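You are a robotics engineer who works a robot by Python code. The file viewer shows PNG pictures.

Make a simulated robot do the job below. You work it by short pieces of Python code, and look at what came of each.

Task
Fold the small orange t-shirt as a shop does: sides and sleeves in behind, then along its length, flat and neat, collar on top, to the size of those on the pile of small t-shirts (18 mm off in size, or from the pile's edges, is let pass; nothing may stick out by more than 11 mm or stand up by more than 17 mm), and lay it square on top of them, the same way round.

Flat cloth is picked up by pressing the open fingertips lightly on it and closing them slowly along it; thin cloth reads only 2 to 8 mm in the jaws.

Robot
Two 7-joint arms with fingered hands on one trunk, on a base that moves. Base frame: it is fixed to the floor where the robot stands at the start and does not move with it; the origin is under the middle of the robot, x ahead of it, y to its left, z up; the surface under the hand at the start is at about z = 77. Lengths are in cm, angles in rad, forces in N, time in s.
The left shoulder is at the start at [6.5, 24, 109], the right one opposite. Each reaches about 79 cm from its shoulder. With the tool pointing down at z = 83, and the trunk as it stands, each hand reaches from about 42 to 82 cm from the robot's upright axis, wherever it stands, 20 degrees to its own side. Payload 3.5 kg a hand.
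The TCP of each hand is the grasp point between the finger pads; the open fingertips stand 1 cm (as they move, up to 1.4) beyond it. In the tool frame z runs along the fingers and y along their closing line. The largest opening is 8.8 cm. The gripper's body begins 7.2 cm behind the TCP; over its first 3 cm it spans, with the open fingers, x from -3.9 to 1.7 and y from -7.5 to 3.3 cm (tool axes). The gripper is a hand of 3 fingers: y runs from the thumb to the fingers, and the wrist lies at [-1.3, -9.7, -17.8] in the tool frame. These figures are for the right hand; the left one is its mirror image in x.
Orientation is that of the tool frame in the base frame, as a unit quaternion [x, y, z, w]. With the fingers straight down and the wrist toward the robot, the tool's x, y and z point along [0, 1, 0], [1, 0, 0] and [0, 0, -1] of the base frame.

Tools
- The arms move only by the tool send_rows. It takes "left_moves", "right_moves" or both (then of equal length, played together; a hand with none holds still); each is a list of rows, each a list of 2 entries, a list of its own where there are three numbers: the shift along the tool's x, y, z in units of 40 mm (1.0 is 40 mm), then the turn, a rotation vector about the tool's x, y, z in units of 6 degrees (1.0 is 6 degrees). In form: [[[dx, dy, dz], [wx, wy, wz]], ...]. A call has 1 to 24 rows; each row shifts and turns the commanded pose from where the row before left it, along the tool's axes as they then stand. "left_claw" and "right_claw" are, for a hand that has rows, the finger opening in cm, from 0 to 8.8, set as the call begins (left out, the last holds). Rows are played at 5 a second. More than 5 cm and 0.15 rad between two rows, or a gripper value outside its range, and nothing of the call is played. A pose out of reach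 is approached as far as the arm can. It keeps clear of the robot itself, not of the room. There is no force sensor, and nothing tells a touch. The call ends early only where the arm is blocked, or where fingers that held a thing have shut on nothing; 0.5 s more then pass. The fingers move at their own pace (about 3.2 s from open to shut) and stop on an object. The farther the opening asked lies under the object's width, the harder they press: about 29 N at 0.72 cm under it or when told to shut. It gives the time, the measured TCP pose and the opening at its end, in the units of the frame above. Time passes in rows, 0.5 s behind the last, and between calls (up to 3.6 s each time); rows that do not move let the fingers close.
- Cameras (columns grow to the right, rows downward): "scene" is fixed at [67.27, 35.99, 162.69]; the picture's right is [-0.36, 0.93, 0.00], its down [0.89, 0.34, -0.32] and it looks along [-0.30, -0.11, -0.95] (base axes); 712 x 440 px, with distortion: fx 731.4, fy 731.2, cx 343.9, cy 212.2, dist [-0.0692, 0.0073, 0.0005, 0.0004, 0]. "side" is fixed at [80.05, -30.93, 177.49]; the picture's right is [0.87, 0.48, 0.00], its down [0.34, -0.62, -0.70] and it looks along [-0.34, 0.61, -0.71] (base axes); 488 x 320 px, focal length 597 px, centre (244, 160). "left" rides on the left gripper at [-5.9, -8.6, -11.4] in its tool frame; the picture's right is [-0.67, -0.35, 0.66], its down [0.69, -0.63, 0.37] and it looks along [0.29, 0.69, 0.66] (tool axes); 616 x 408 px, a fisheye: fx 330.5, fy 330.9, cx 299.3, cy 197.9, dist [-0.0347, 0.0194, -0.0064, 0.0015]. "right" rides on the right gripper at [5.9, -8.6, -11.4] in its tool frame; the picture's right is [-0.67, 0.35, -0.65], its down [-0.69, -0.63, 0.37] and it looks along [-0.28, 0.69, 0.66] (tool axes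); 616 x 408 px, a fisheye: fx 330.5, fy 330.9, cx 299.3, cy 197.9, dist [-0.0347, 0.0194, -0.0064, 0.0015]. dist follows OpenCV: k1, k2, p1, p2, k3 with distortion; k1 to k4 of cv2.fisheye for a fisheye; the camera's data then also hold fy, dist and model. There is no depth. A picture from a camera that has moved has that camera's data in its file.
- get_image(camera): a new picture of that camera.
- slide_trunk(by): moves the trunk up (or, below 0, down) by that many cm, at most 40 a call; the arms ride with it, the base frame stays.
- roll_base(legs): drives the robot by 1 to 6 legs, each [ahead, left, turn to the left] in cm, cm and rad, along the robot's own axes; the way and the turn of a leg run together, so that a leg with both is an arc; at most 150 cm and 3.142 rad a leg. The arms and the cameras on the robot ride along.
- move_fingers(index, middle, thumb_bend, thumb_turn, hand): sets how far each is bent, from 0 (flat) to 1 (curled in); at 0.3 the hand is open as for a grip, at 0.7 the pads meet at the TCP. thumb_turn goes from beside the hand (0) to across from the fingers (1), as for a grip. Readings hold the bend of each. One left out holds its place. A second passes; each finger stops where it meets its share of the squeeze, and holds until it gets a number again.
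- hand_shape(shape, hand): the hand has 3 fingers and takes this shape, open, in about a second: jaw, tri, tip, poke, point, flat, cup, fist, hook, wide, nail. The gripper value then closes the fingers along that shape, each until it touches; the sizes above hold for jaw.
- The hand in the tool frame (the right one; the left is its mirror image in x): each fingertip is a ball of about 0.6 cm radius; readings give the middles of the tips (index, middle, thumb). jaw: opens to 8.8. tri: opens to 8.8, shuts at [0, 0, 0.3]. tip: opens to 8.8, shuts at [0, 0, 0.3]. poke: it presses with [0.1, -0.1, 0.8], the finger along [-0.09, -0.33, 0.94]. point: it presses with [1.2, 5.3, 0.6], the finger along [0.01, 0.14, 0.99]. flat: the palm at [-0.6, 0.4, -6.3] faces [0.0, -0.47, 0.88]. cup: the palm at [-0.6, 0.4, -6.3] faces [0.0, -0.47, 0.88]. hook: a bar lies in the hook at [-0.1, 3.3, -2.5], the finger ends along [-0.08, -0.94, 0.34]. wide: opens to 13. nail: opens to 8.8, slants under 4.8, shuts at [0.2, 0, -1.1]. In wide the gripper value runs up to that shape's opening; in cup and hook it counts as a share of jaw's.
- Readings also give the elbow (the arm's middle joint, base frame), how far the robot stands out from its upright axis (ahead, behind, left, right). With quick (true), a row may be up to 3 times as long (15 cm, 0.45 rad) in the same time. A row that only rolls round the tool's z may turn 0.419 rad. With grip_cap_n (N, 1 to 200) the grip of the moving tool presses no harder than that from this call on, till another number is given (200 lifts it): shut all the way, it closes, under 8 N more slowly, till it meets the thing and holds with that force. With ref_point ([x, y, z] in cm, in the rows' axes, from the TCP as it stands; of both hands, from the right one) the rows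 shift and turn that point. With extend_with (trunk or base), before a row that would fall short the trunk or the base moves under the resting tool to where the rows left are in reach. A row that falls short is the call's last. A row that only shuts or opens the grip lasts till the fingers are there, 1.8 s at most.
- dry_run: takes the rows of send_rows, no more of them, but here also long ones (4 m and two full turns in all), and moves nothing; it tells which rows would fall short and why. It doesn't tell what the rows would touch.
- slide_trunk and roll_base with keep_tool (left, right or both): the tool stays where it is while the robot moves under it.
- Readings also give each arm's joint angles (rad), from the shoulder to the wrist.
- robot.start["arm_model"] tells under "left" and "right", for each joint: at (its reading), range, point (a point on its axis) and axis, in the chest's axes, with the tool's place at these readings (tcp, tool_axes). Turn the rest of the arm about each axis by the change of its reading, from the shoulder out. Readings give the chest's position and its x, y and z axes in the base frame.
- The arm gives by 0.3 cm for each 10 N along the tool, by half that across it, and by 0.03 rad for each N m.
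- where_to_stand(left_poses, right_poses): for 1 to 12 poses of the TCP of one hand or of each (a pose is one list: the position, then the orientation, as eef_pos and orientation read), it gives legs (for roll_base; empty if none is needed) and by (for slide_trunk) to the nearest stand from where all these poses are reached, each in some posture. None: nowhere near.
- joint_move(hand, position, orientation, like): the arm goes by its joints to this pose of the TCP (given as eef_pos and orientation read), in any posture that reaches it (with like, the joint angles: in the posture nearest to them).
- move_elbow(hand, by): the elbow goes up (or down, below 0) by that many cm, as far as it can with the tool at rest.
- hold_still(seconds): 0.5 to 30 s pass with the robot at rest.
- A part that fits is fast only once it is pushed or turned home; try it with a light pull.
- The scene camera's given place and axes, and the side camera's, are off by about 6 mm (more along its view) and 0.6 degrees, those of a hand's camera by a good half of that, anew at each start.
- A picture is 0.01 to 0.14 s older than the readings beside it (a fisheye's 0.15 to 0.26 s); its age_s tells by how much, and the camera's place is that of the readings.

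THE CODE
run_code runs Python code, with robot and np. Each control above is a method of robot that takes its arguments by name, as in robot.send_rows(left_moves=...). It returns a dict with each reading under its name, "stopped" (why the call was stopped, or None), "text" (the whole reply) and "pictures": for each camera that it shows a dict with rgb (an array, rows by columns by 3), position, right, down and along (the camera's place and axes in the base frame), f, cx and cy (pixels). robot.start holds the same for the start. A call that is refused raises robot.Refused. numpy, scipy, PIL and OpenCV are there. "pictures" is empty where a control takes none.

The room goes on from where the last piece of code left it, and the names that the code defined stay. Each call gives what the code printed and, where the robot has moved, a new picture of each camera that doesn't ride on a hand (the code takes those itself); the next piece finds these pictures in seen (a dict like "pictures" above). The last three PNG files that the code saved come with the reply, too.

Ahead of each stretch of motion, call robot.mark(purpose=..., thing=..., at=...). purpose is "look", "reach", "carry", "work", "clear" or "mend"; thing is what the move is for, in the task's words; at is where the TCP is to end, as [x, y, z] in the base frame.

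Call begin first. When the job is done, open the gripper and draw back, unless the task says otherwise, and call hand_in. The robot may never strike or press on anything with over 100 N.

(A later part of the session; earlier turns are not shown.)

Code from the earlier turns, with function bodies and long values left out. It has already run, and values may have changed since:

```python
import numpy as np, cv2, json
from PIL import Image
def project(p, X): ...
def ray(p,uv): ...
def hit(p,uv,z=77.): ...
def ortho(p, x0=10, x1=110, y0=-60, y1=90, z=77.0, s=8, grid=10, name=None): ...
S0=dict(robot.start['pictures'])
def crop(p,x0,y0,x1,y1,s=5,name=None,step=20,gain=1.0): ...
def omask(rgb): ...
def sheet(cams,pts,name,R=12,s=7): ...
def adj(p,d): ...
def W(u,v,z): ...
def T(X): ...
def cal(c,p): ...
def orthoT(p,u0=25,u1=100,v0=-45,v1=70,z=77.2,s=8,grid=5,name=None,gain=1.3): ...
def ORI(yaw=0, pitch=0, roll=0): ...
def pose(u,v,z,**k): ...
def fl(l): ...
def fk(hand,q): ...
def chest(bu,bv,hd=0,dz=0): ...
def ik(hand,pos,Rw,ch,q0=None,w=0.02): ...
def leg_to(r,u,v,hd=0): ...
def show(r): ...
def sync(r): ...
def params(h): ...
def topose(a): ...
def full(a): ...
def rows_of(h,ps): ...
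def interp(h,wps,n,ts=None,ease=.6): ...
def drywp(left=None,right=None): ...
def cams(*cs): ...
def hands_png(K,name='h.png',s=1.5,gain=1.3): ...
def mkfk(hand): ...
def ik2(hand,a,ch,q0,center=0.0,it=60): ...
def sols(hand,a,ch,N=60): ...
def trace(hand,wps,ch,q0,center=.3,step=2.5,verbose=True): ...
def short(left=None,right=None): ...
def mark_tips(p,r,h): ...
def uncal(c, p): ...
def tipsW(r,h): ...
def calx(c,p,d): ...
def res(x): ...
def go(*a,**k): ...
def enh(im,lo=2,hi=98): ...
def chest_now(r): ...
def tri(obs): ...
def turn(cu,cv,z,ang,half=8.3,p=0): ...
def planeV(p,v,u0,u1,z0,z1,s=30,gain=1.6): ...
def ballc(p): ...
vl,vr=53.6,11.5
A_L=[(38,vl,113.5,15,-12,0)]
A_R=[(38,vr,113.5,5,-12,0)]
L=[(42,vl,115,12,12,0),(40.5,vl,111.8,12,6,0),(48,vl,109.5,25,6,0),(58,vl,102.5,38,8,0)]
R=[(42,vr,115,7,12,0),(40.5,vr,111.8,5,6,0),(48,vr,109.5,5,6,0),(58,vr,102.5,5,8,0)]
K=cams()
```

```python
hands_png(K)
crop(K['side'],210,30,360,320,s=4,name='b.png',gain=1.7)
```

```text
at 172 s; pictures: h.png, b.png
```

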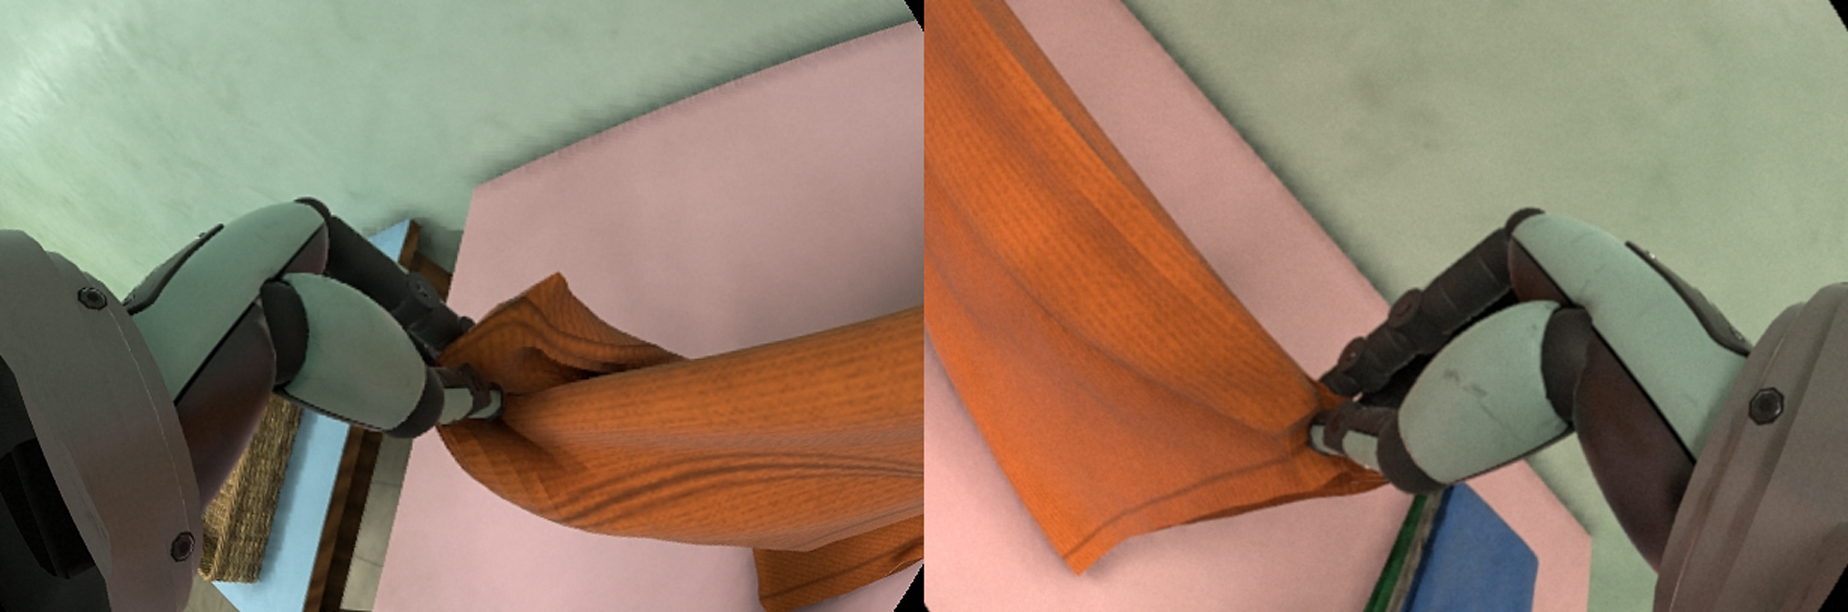

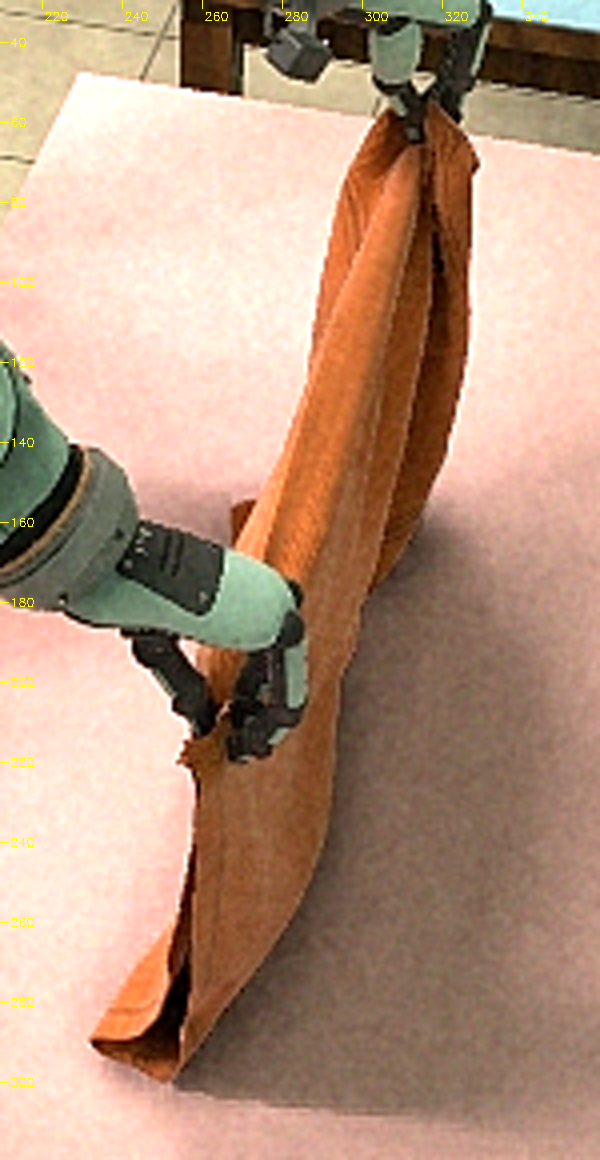

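```python
L=[(68,vl,94.5,45,12,0),(76.5,vl+.2,86.5,45,18,0),(82.5,vl+.3,80.3,42,24,0)]
R=[(68,vr,93.5,5,12,0),(76.5,vr,85.8,5,18,0),(82.5,vr,80.3,5,24,0)]
print(short(L,R))
```

```text
every row is in reach
at 172 s; pictures: scene, side
```

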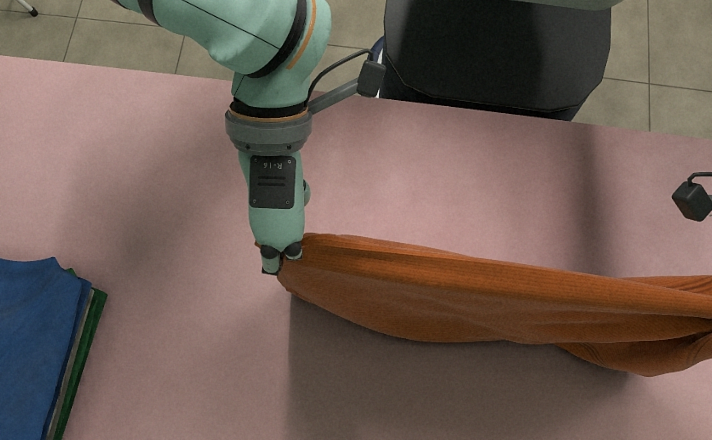

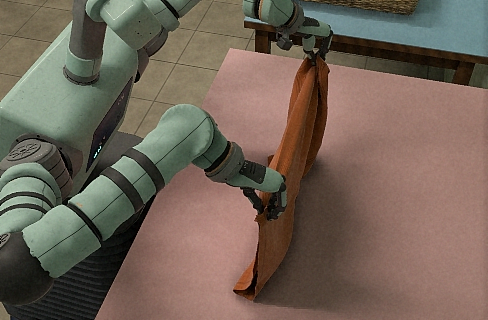

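```python
go(L,R,n=18,hold=1)
K=cams()
hands_png(K)
Image.fromarray(cv2.resize(np.clip(K['side']['rgb']*1.3,0,255).astype(np.uint8),None,fx=3,fy=3,interpolation=cv2.INTER_CUBIC)).save('sd.png')
```

```text
t 176.0 stopped None
left [82.53 53.89 80.25] ypr [41.9 23.7  0.1] open 0.0 bend [0.71, 0.72, 0.7, 1.0] 
    tips [[82.99, 53.48, 79.91], [81.71, 54.57, 79.89], [82.11, 53.66, 79.74]] 
    q [1.847, 0.667, -1.627, 1.042, 1.159, -1.613, 2.258] elb [ 47.   60.7 100.6]
right [82.53 11.69 80.33] ypr [ 5.  23.9  0.2] open 0.0 bend [0.72, 0.71, 0.64, 1.0] 
    tips [[82.52, 12.18, 80.1], [82.74, 10.68, 79.98], [81.42, 11.59, 79.6]] 
    q [1.665, 0.986, -1.412, 1.328, -2.731, 0.733, -2.098] elb [42.8 -6.7 99.3]
base [ 3.5 32.4] -0.6 chest z 100.2
  err left [ 0.03 -0.01 -0.05]
  err right [0.03 0.19 0.03]
at 176 s; pictures: scene, side, h.png, sd.png
```

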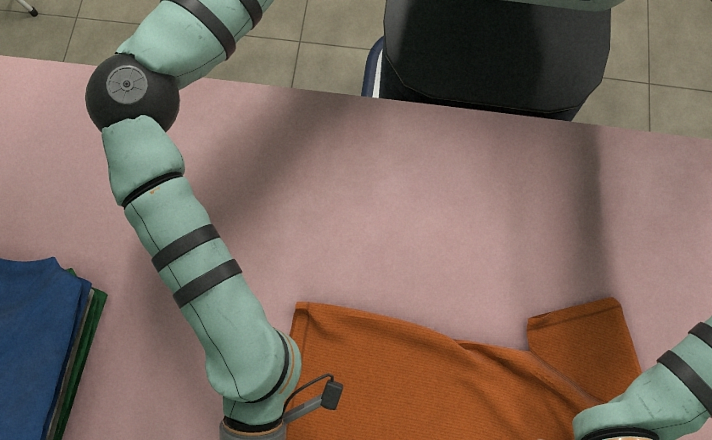

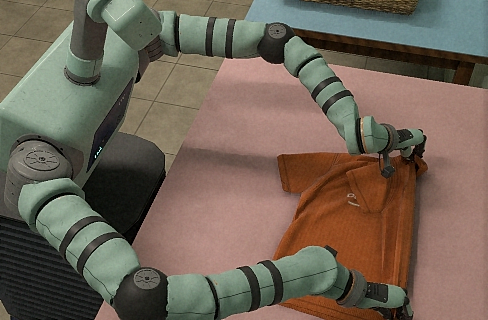

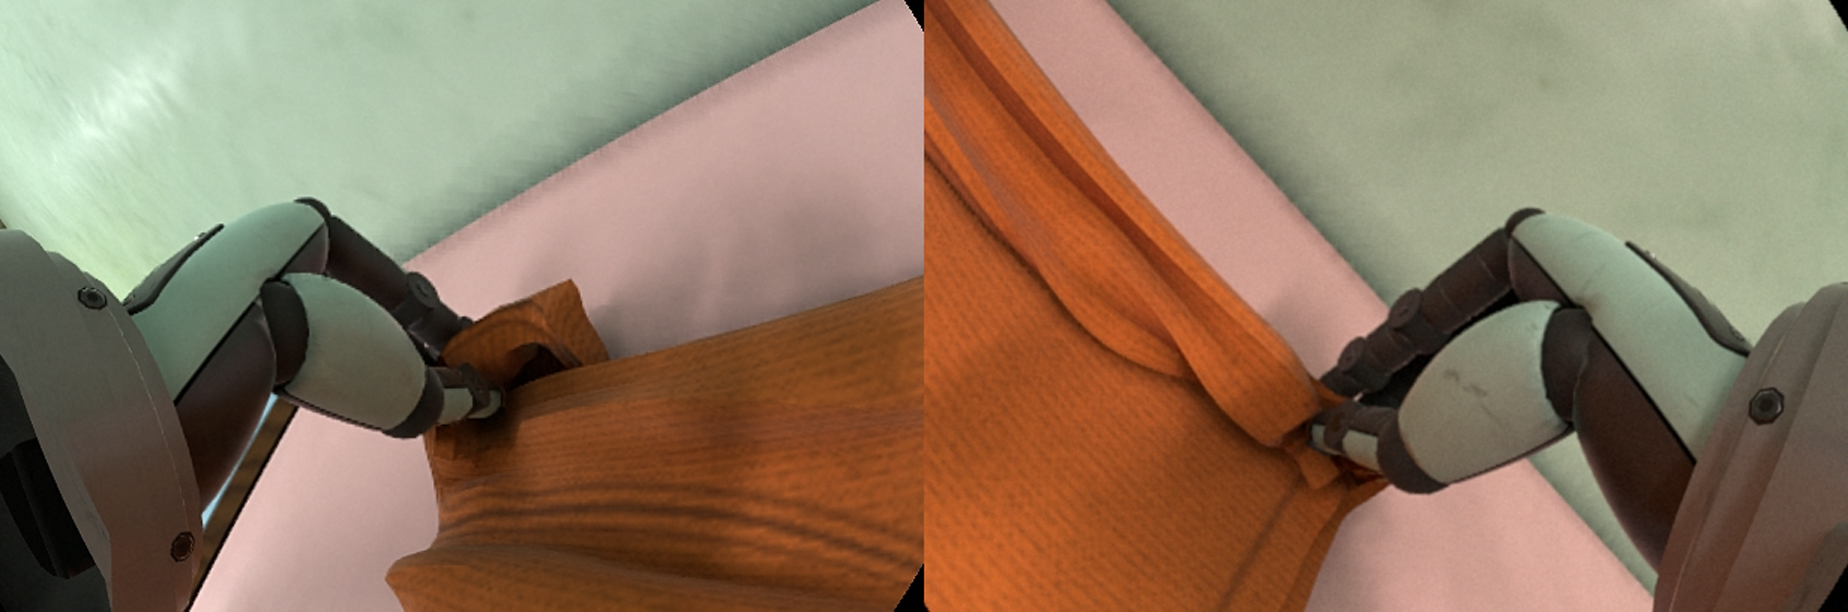

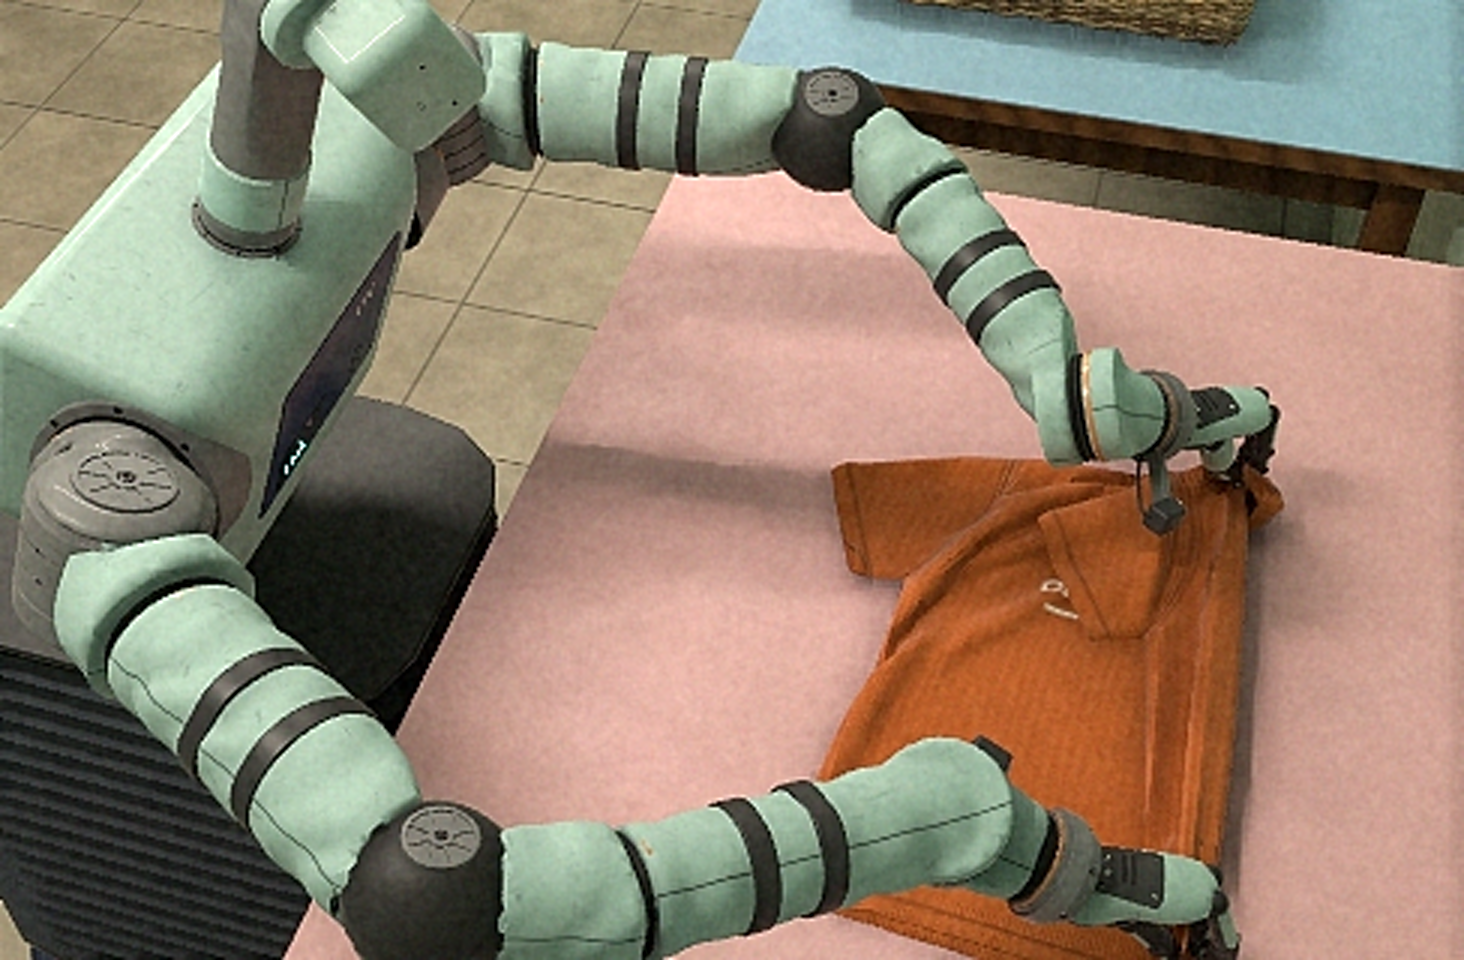

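```python
orthoT(K['side'],40,92,0,65,z=77.5,s=16,grid=5,name='a.png',gain=1.6)
orthoT(K['scene'],40,92,0,65,z=77.5,s=16,grid=5,name='b.png',gain=1.6)
```

```text
at 176 s; pictures: a.png, b.png
```

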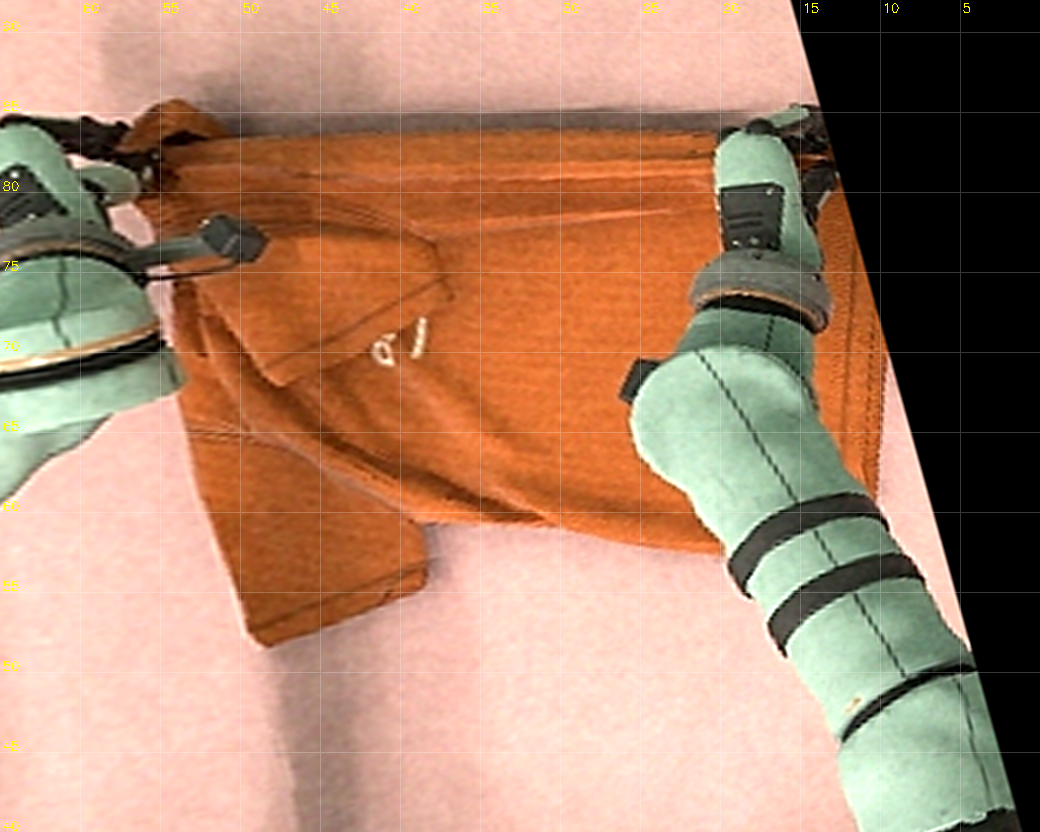

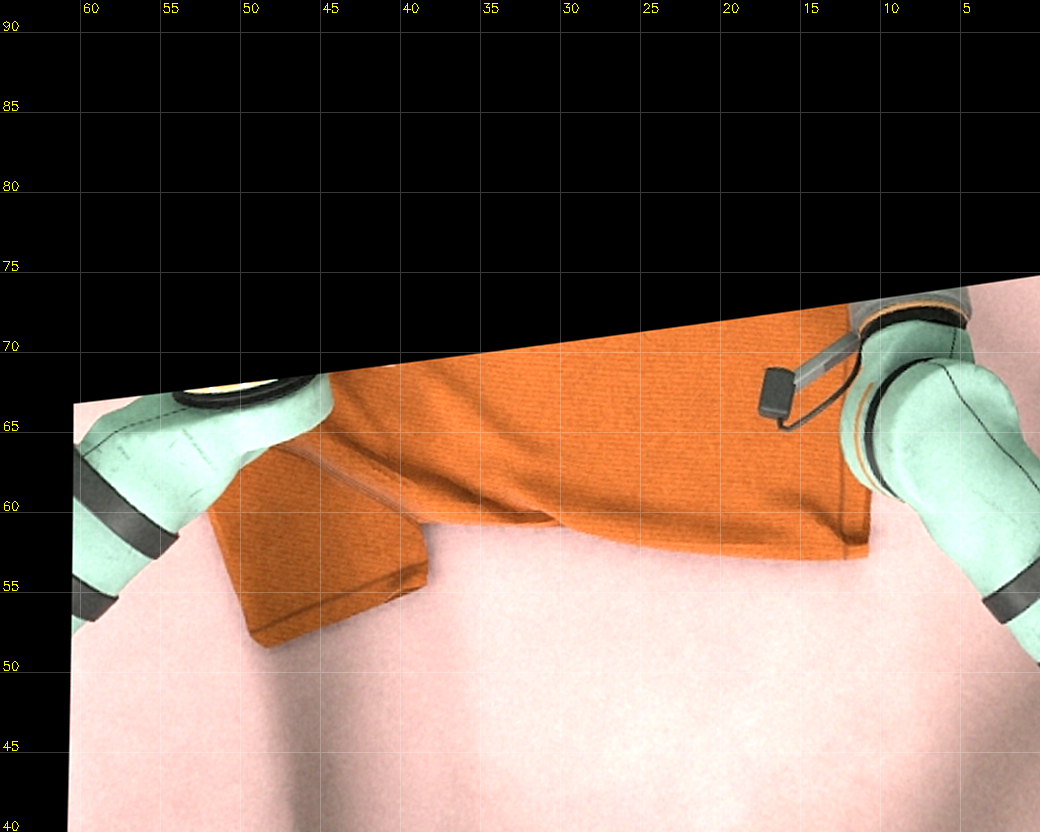

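```python
robot.mark(purpose='mend',thing='small orange t-shirt',at=[float(x) for x in W(64,12,93)])
L=[(82.5,54.3,80.6,42,22,0),(82,55.5,82.5,40,20,0),(80,57,87,35,18,0)]
R=[(82.5,11.3,80.6,5,22,0),(82,10.5,82.5,5,20,0),(80,10,87,5,18,0)]
go(L,R,n=11,ease=0,ts=np.array([0,.45,.72,1]),left_claw=4,right_claw=4)
K=cams()
hands_png(K)
```

```text
t 179.4 stopped None
left [80.04 57.22 87.  ] ypr [35.1 18.1 -0.1] open 4.04 bend [0.51, 0.51, 0.51, 1.0] 
    tips [[82.44, 58.22, 87.5], [81.61, 59.49, 87.5], [77.95, 55.75, 85.91]] 
    q [1.927, 0.942, -1.56, 1.325, 1.272, -1.578, 2.075] elb [ 44.5  67.6 105.5]
right [79.98 10.18 87.13] ypr [ 5. 18.  0.] open 3.92 bend [0.52, 0.51, 0.52, 1.0] 
    tips [[82.45, 10.96, 87.63], [82.68, 9.49, 87.52], [77.52, 9.98, 85.98]] 
    q [1.84, 1.115, -1.47, 1.435, -2.407, 0.857, -2.351] elb [ 41.3  -8.5 104.8]
base [ 3.5 32.4] -0.6 chest z 100.32
  err left [0.04 0.22 0.  ]
  err right [-0.02  0.18  0.13]
at 179 s; pictures: scene, side, h.png
```

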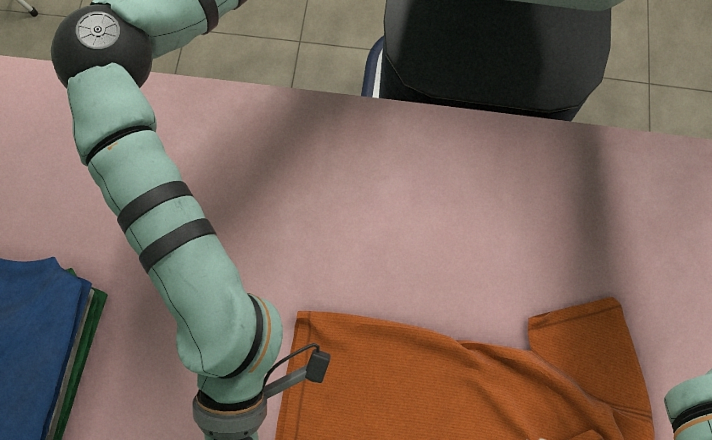

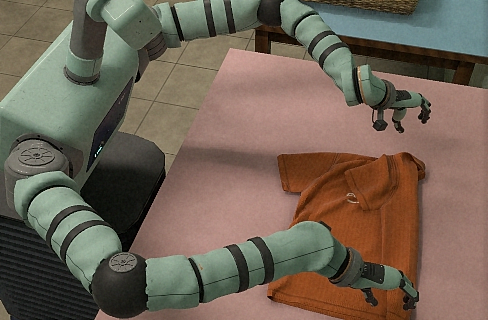

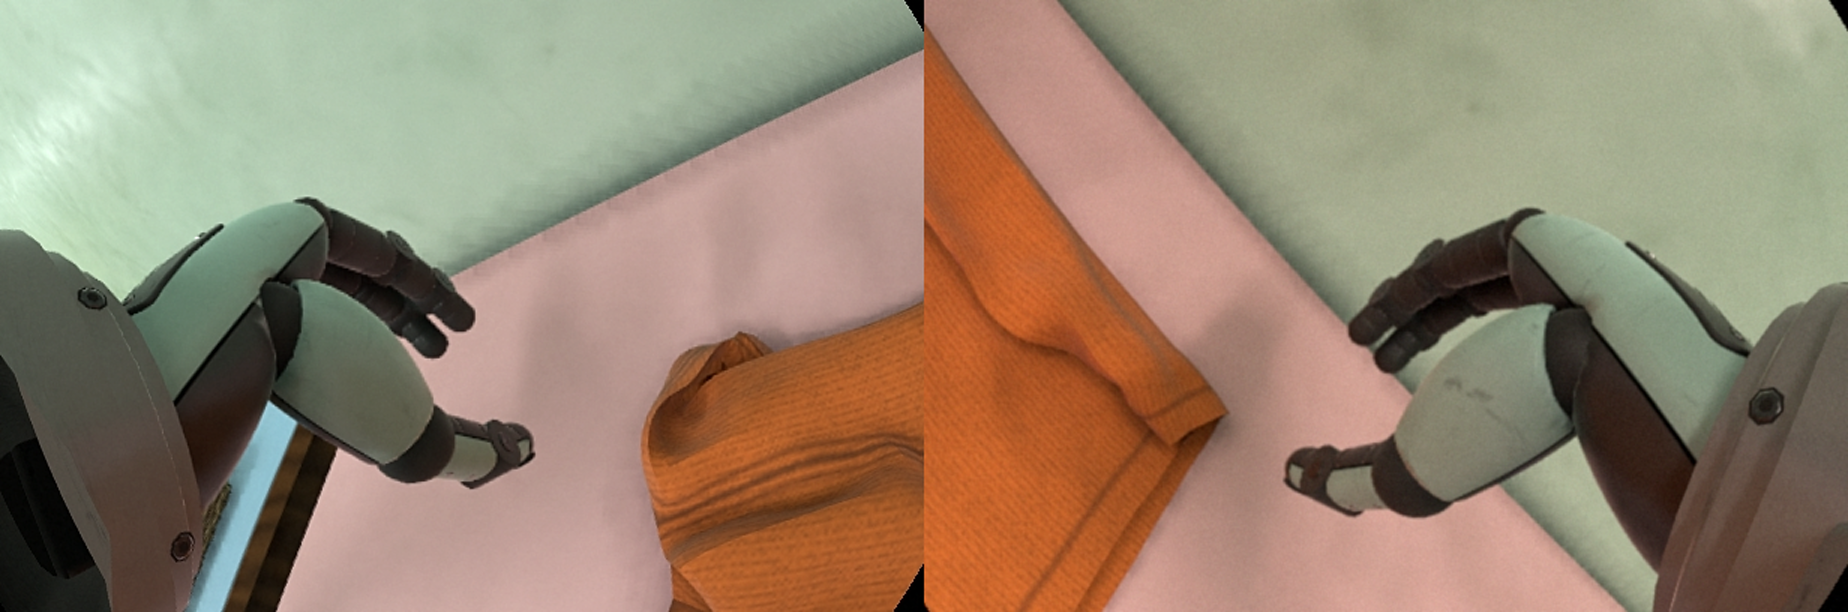

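```python
robot.mark(purpose='reach',thing='small orange t-shirt',at=[float(x) for x in W(63,11,89)])
go([(64,58,89,0,0,0)],[(63,11,89,0,0,0)],n=9,hold=1,left_claw=3.6,right_claw=3.6)
K=cams()
hands_png(K)
orthoT(K['left'],46,90,28,64,z=77.5,s=24,grid=2,name='a.png',gain=1.6)
orthoT(K['right'],50,90,4,40,z=77.4,s=24,grid=2,name='b.png',gain=1.6)
```

```text
t 181.9 stopped None
left [63.96 58.25 89.  ] ypr [0.1 0.  0.2] open 3.58 bend [0.54, 0.54, 0.53, 1.0] 
    tips [[66.3, 57.72, 88.72], [66.25, 59.23, 88.68], [61.58, 58.28, 88.76]] 
    q [1.92, 1.501, -1.445, 1.967, 1.632, -1.302, 1.403] elb [ 33.4  79.7 108.8]
right [62.92 11.24 89.09] ypr [ 0.1  0.2 -0. ] open 3.52 bend [0.54, 0.54, 0.54, 1.0] 
    tips [[65.34, 11.78, 88.83], [65.33, 10.31, 88.64], [60.42, 11.25, 88.75]] 
    q [2.021, 1.381, -1.515, 2.009, -2.292, 1.361, -2.33] elb [ 35.6 -13.1 109.9]
base [ 3.5 32.4] -0.6 chest z 100.33
  err left [-0.04  0.25  0.  ]
  err right [-0.08  0.24  0.09]
at 182 s; pictures: scene, side, h.png, a.png, b.png
```

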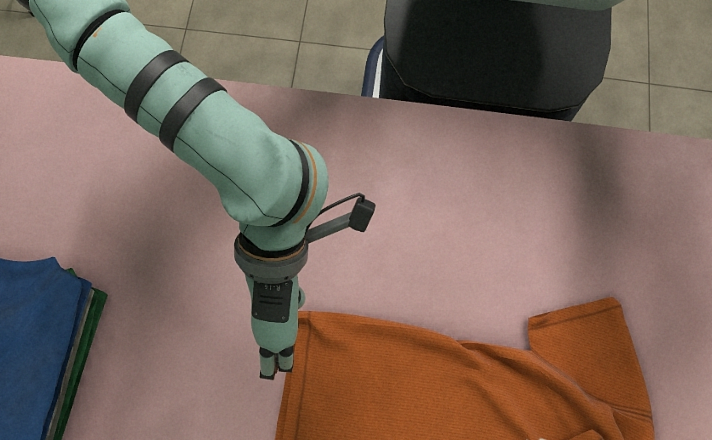

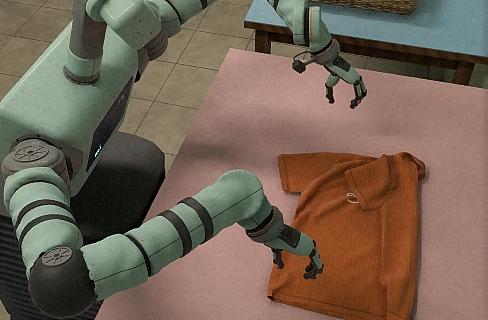

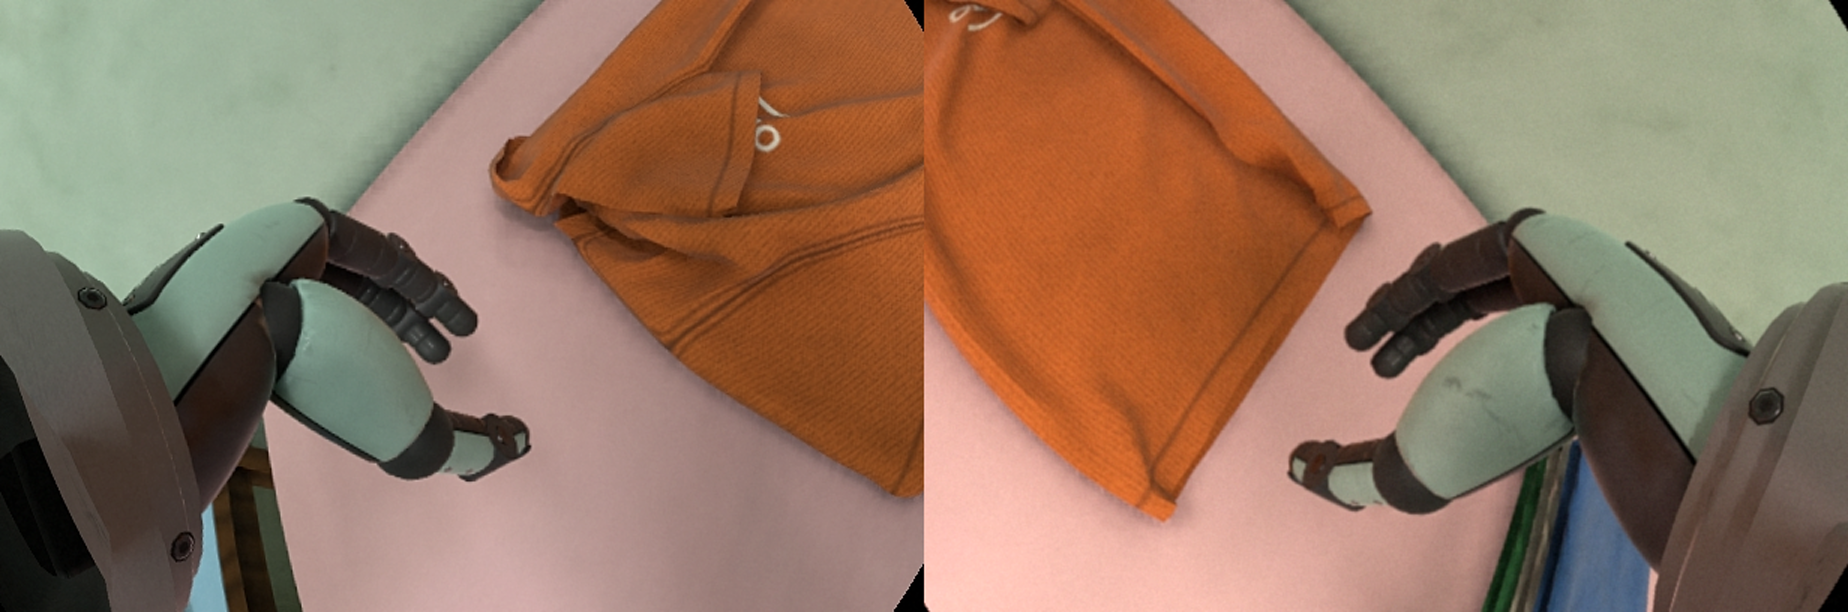

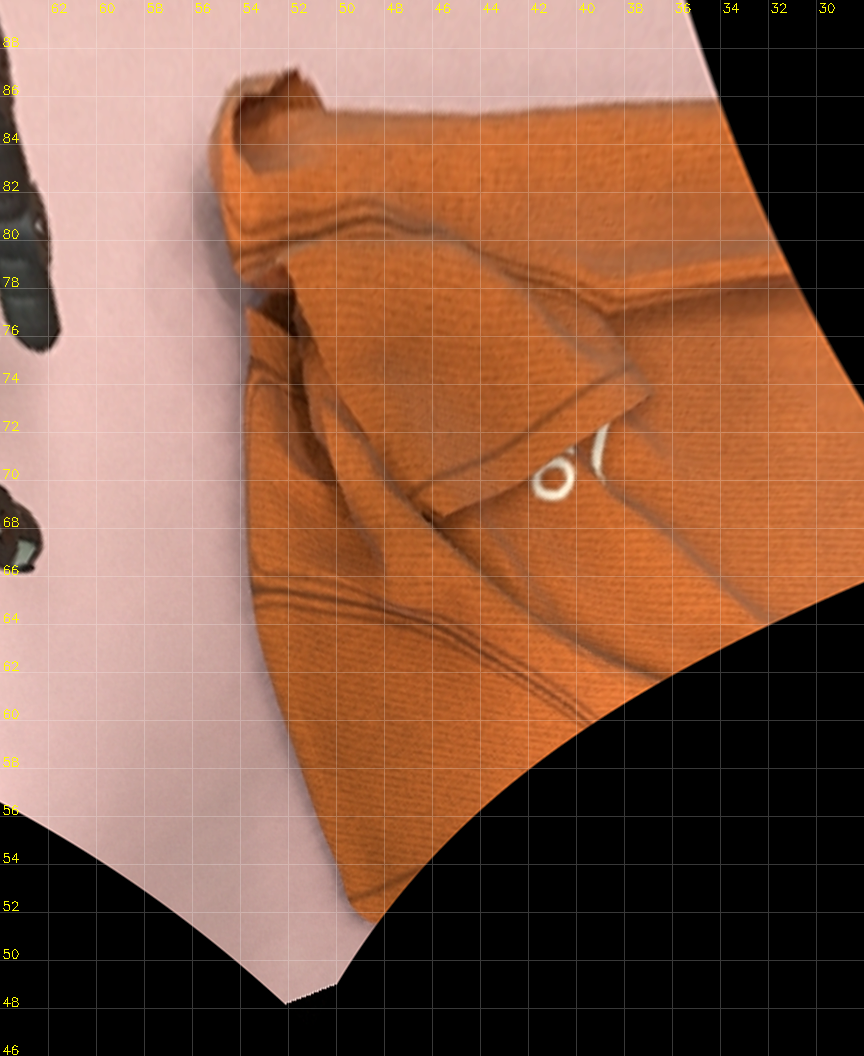

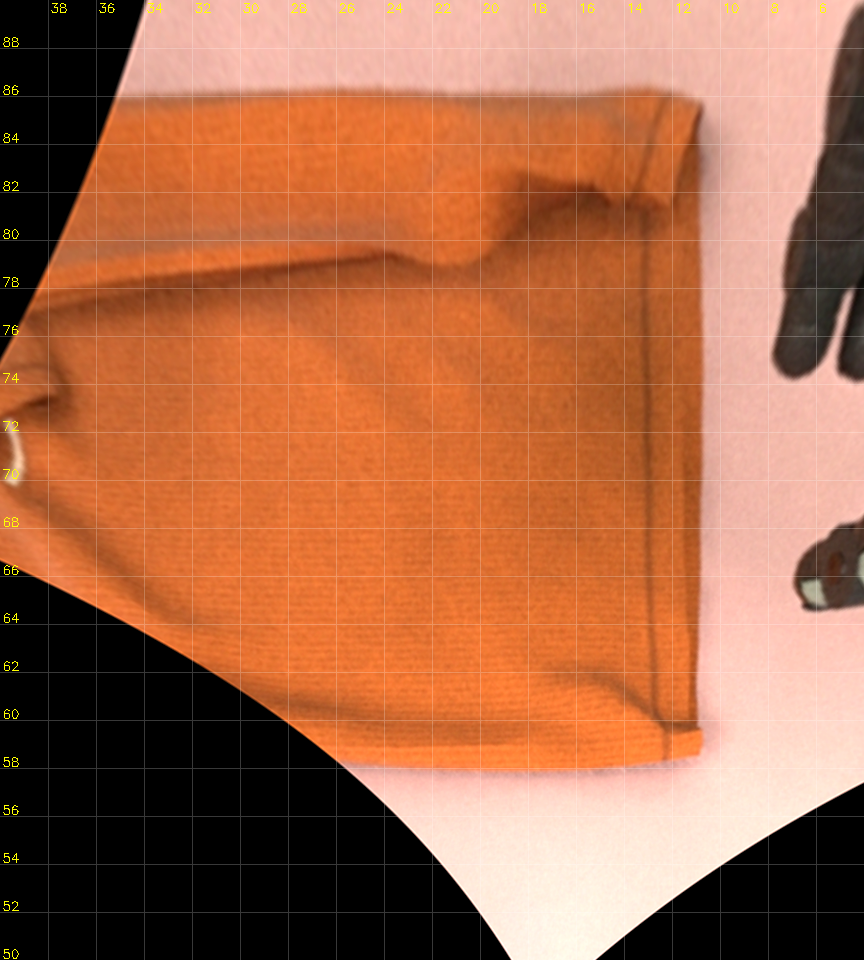

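```python
crop(K['right'],60,220,240,370,s=7,name='a.png',gain=1.5)
crop(K['scene'],270,290,480,400,s=6,name='b.png',gain=1.6)
crop(K['side'],255,230,430,320,s=8,name='c.png',gain=1.7)
import os
print(sorted(os.listdir('.'))[:80]); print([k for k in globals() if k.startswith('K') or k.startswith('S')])
```

```text
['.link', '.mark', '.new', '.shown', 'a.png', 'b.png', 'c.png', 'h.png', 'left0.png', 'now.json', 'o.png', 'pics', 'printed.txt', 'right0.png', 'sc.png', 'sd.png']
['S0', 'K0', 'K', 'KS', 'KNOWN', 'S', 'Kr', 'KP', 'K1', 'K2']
at 182 s; pictures: a.png, b.png, c.png
```

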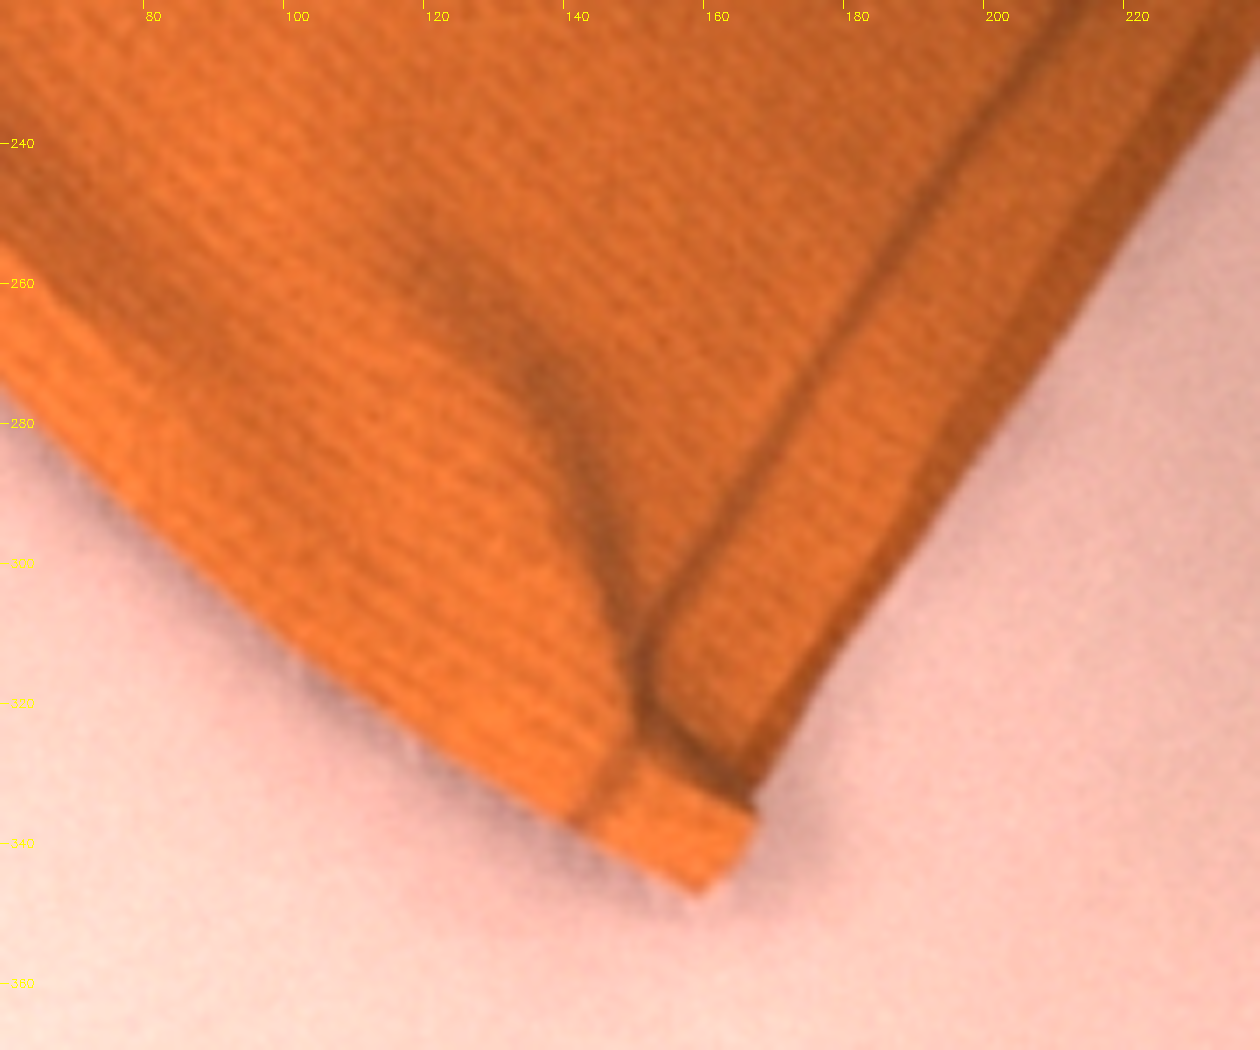

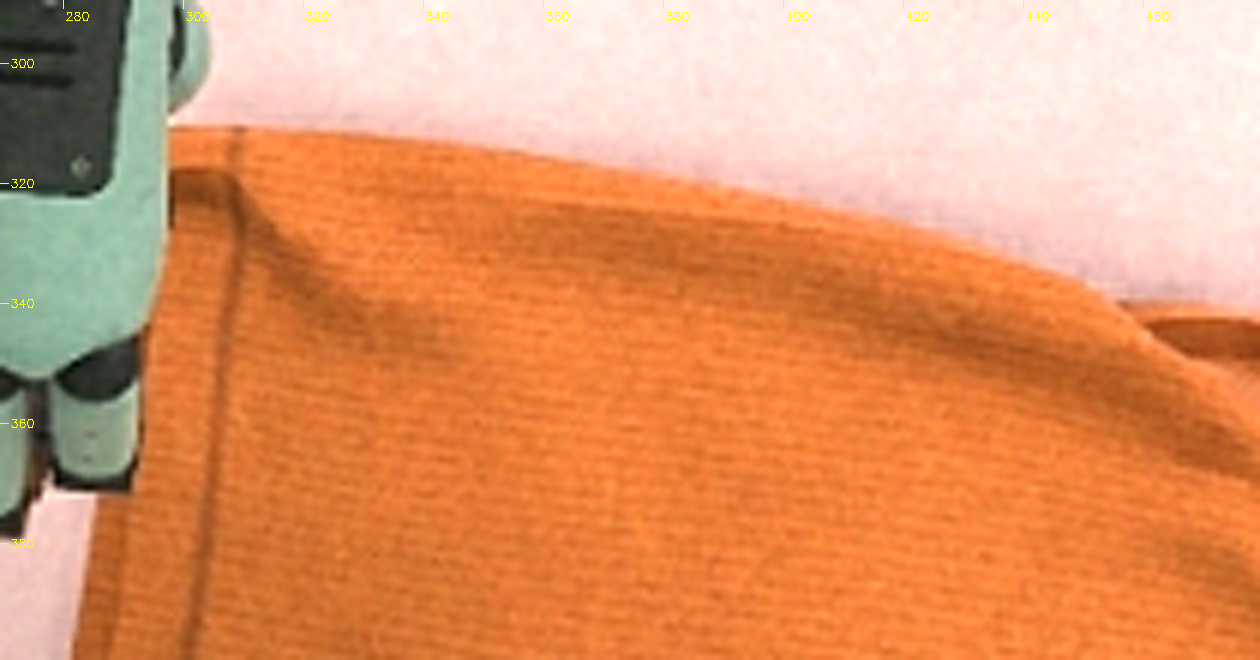

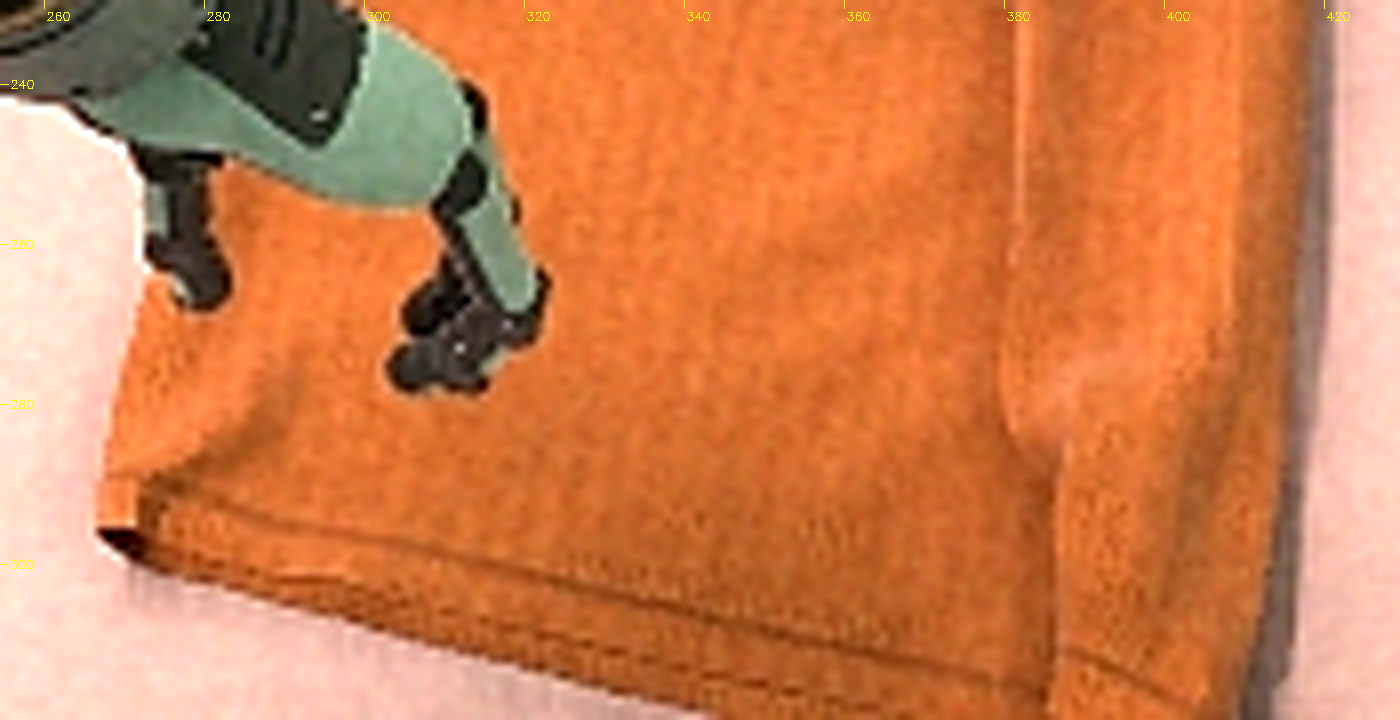

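```python
print(type(S0), list(S0.keys()) if hasattr(S0,'keys') else None)
p0=cal('scene',robot.start['pictures']['scene']); p1=cal('side',robot.start['pictures']['side'])
orthoT(p0,30,76,2,62,z=77.3,s=22,grid=2,name='a.png',gain=1.6)
orthoT(p1,30,95,2,62,z=77.3,s=16,grid=5,name='b.png',gain=1.6)
orthoT(K['scene'],48,76,6,60,z=77.4,s=26,grid=2,name='c.png',gain=1.5)
```

```text
<class 'dict'> ['scene', 'right', 'left', 'side']
at 182 s; pictures: a.png, b.png, c.png
```

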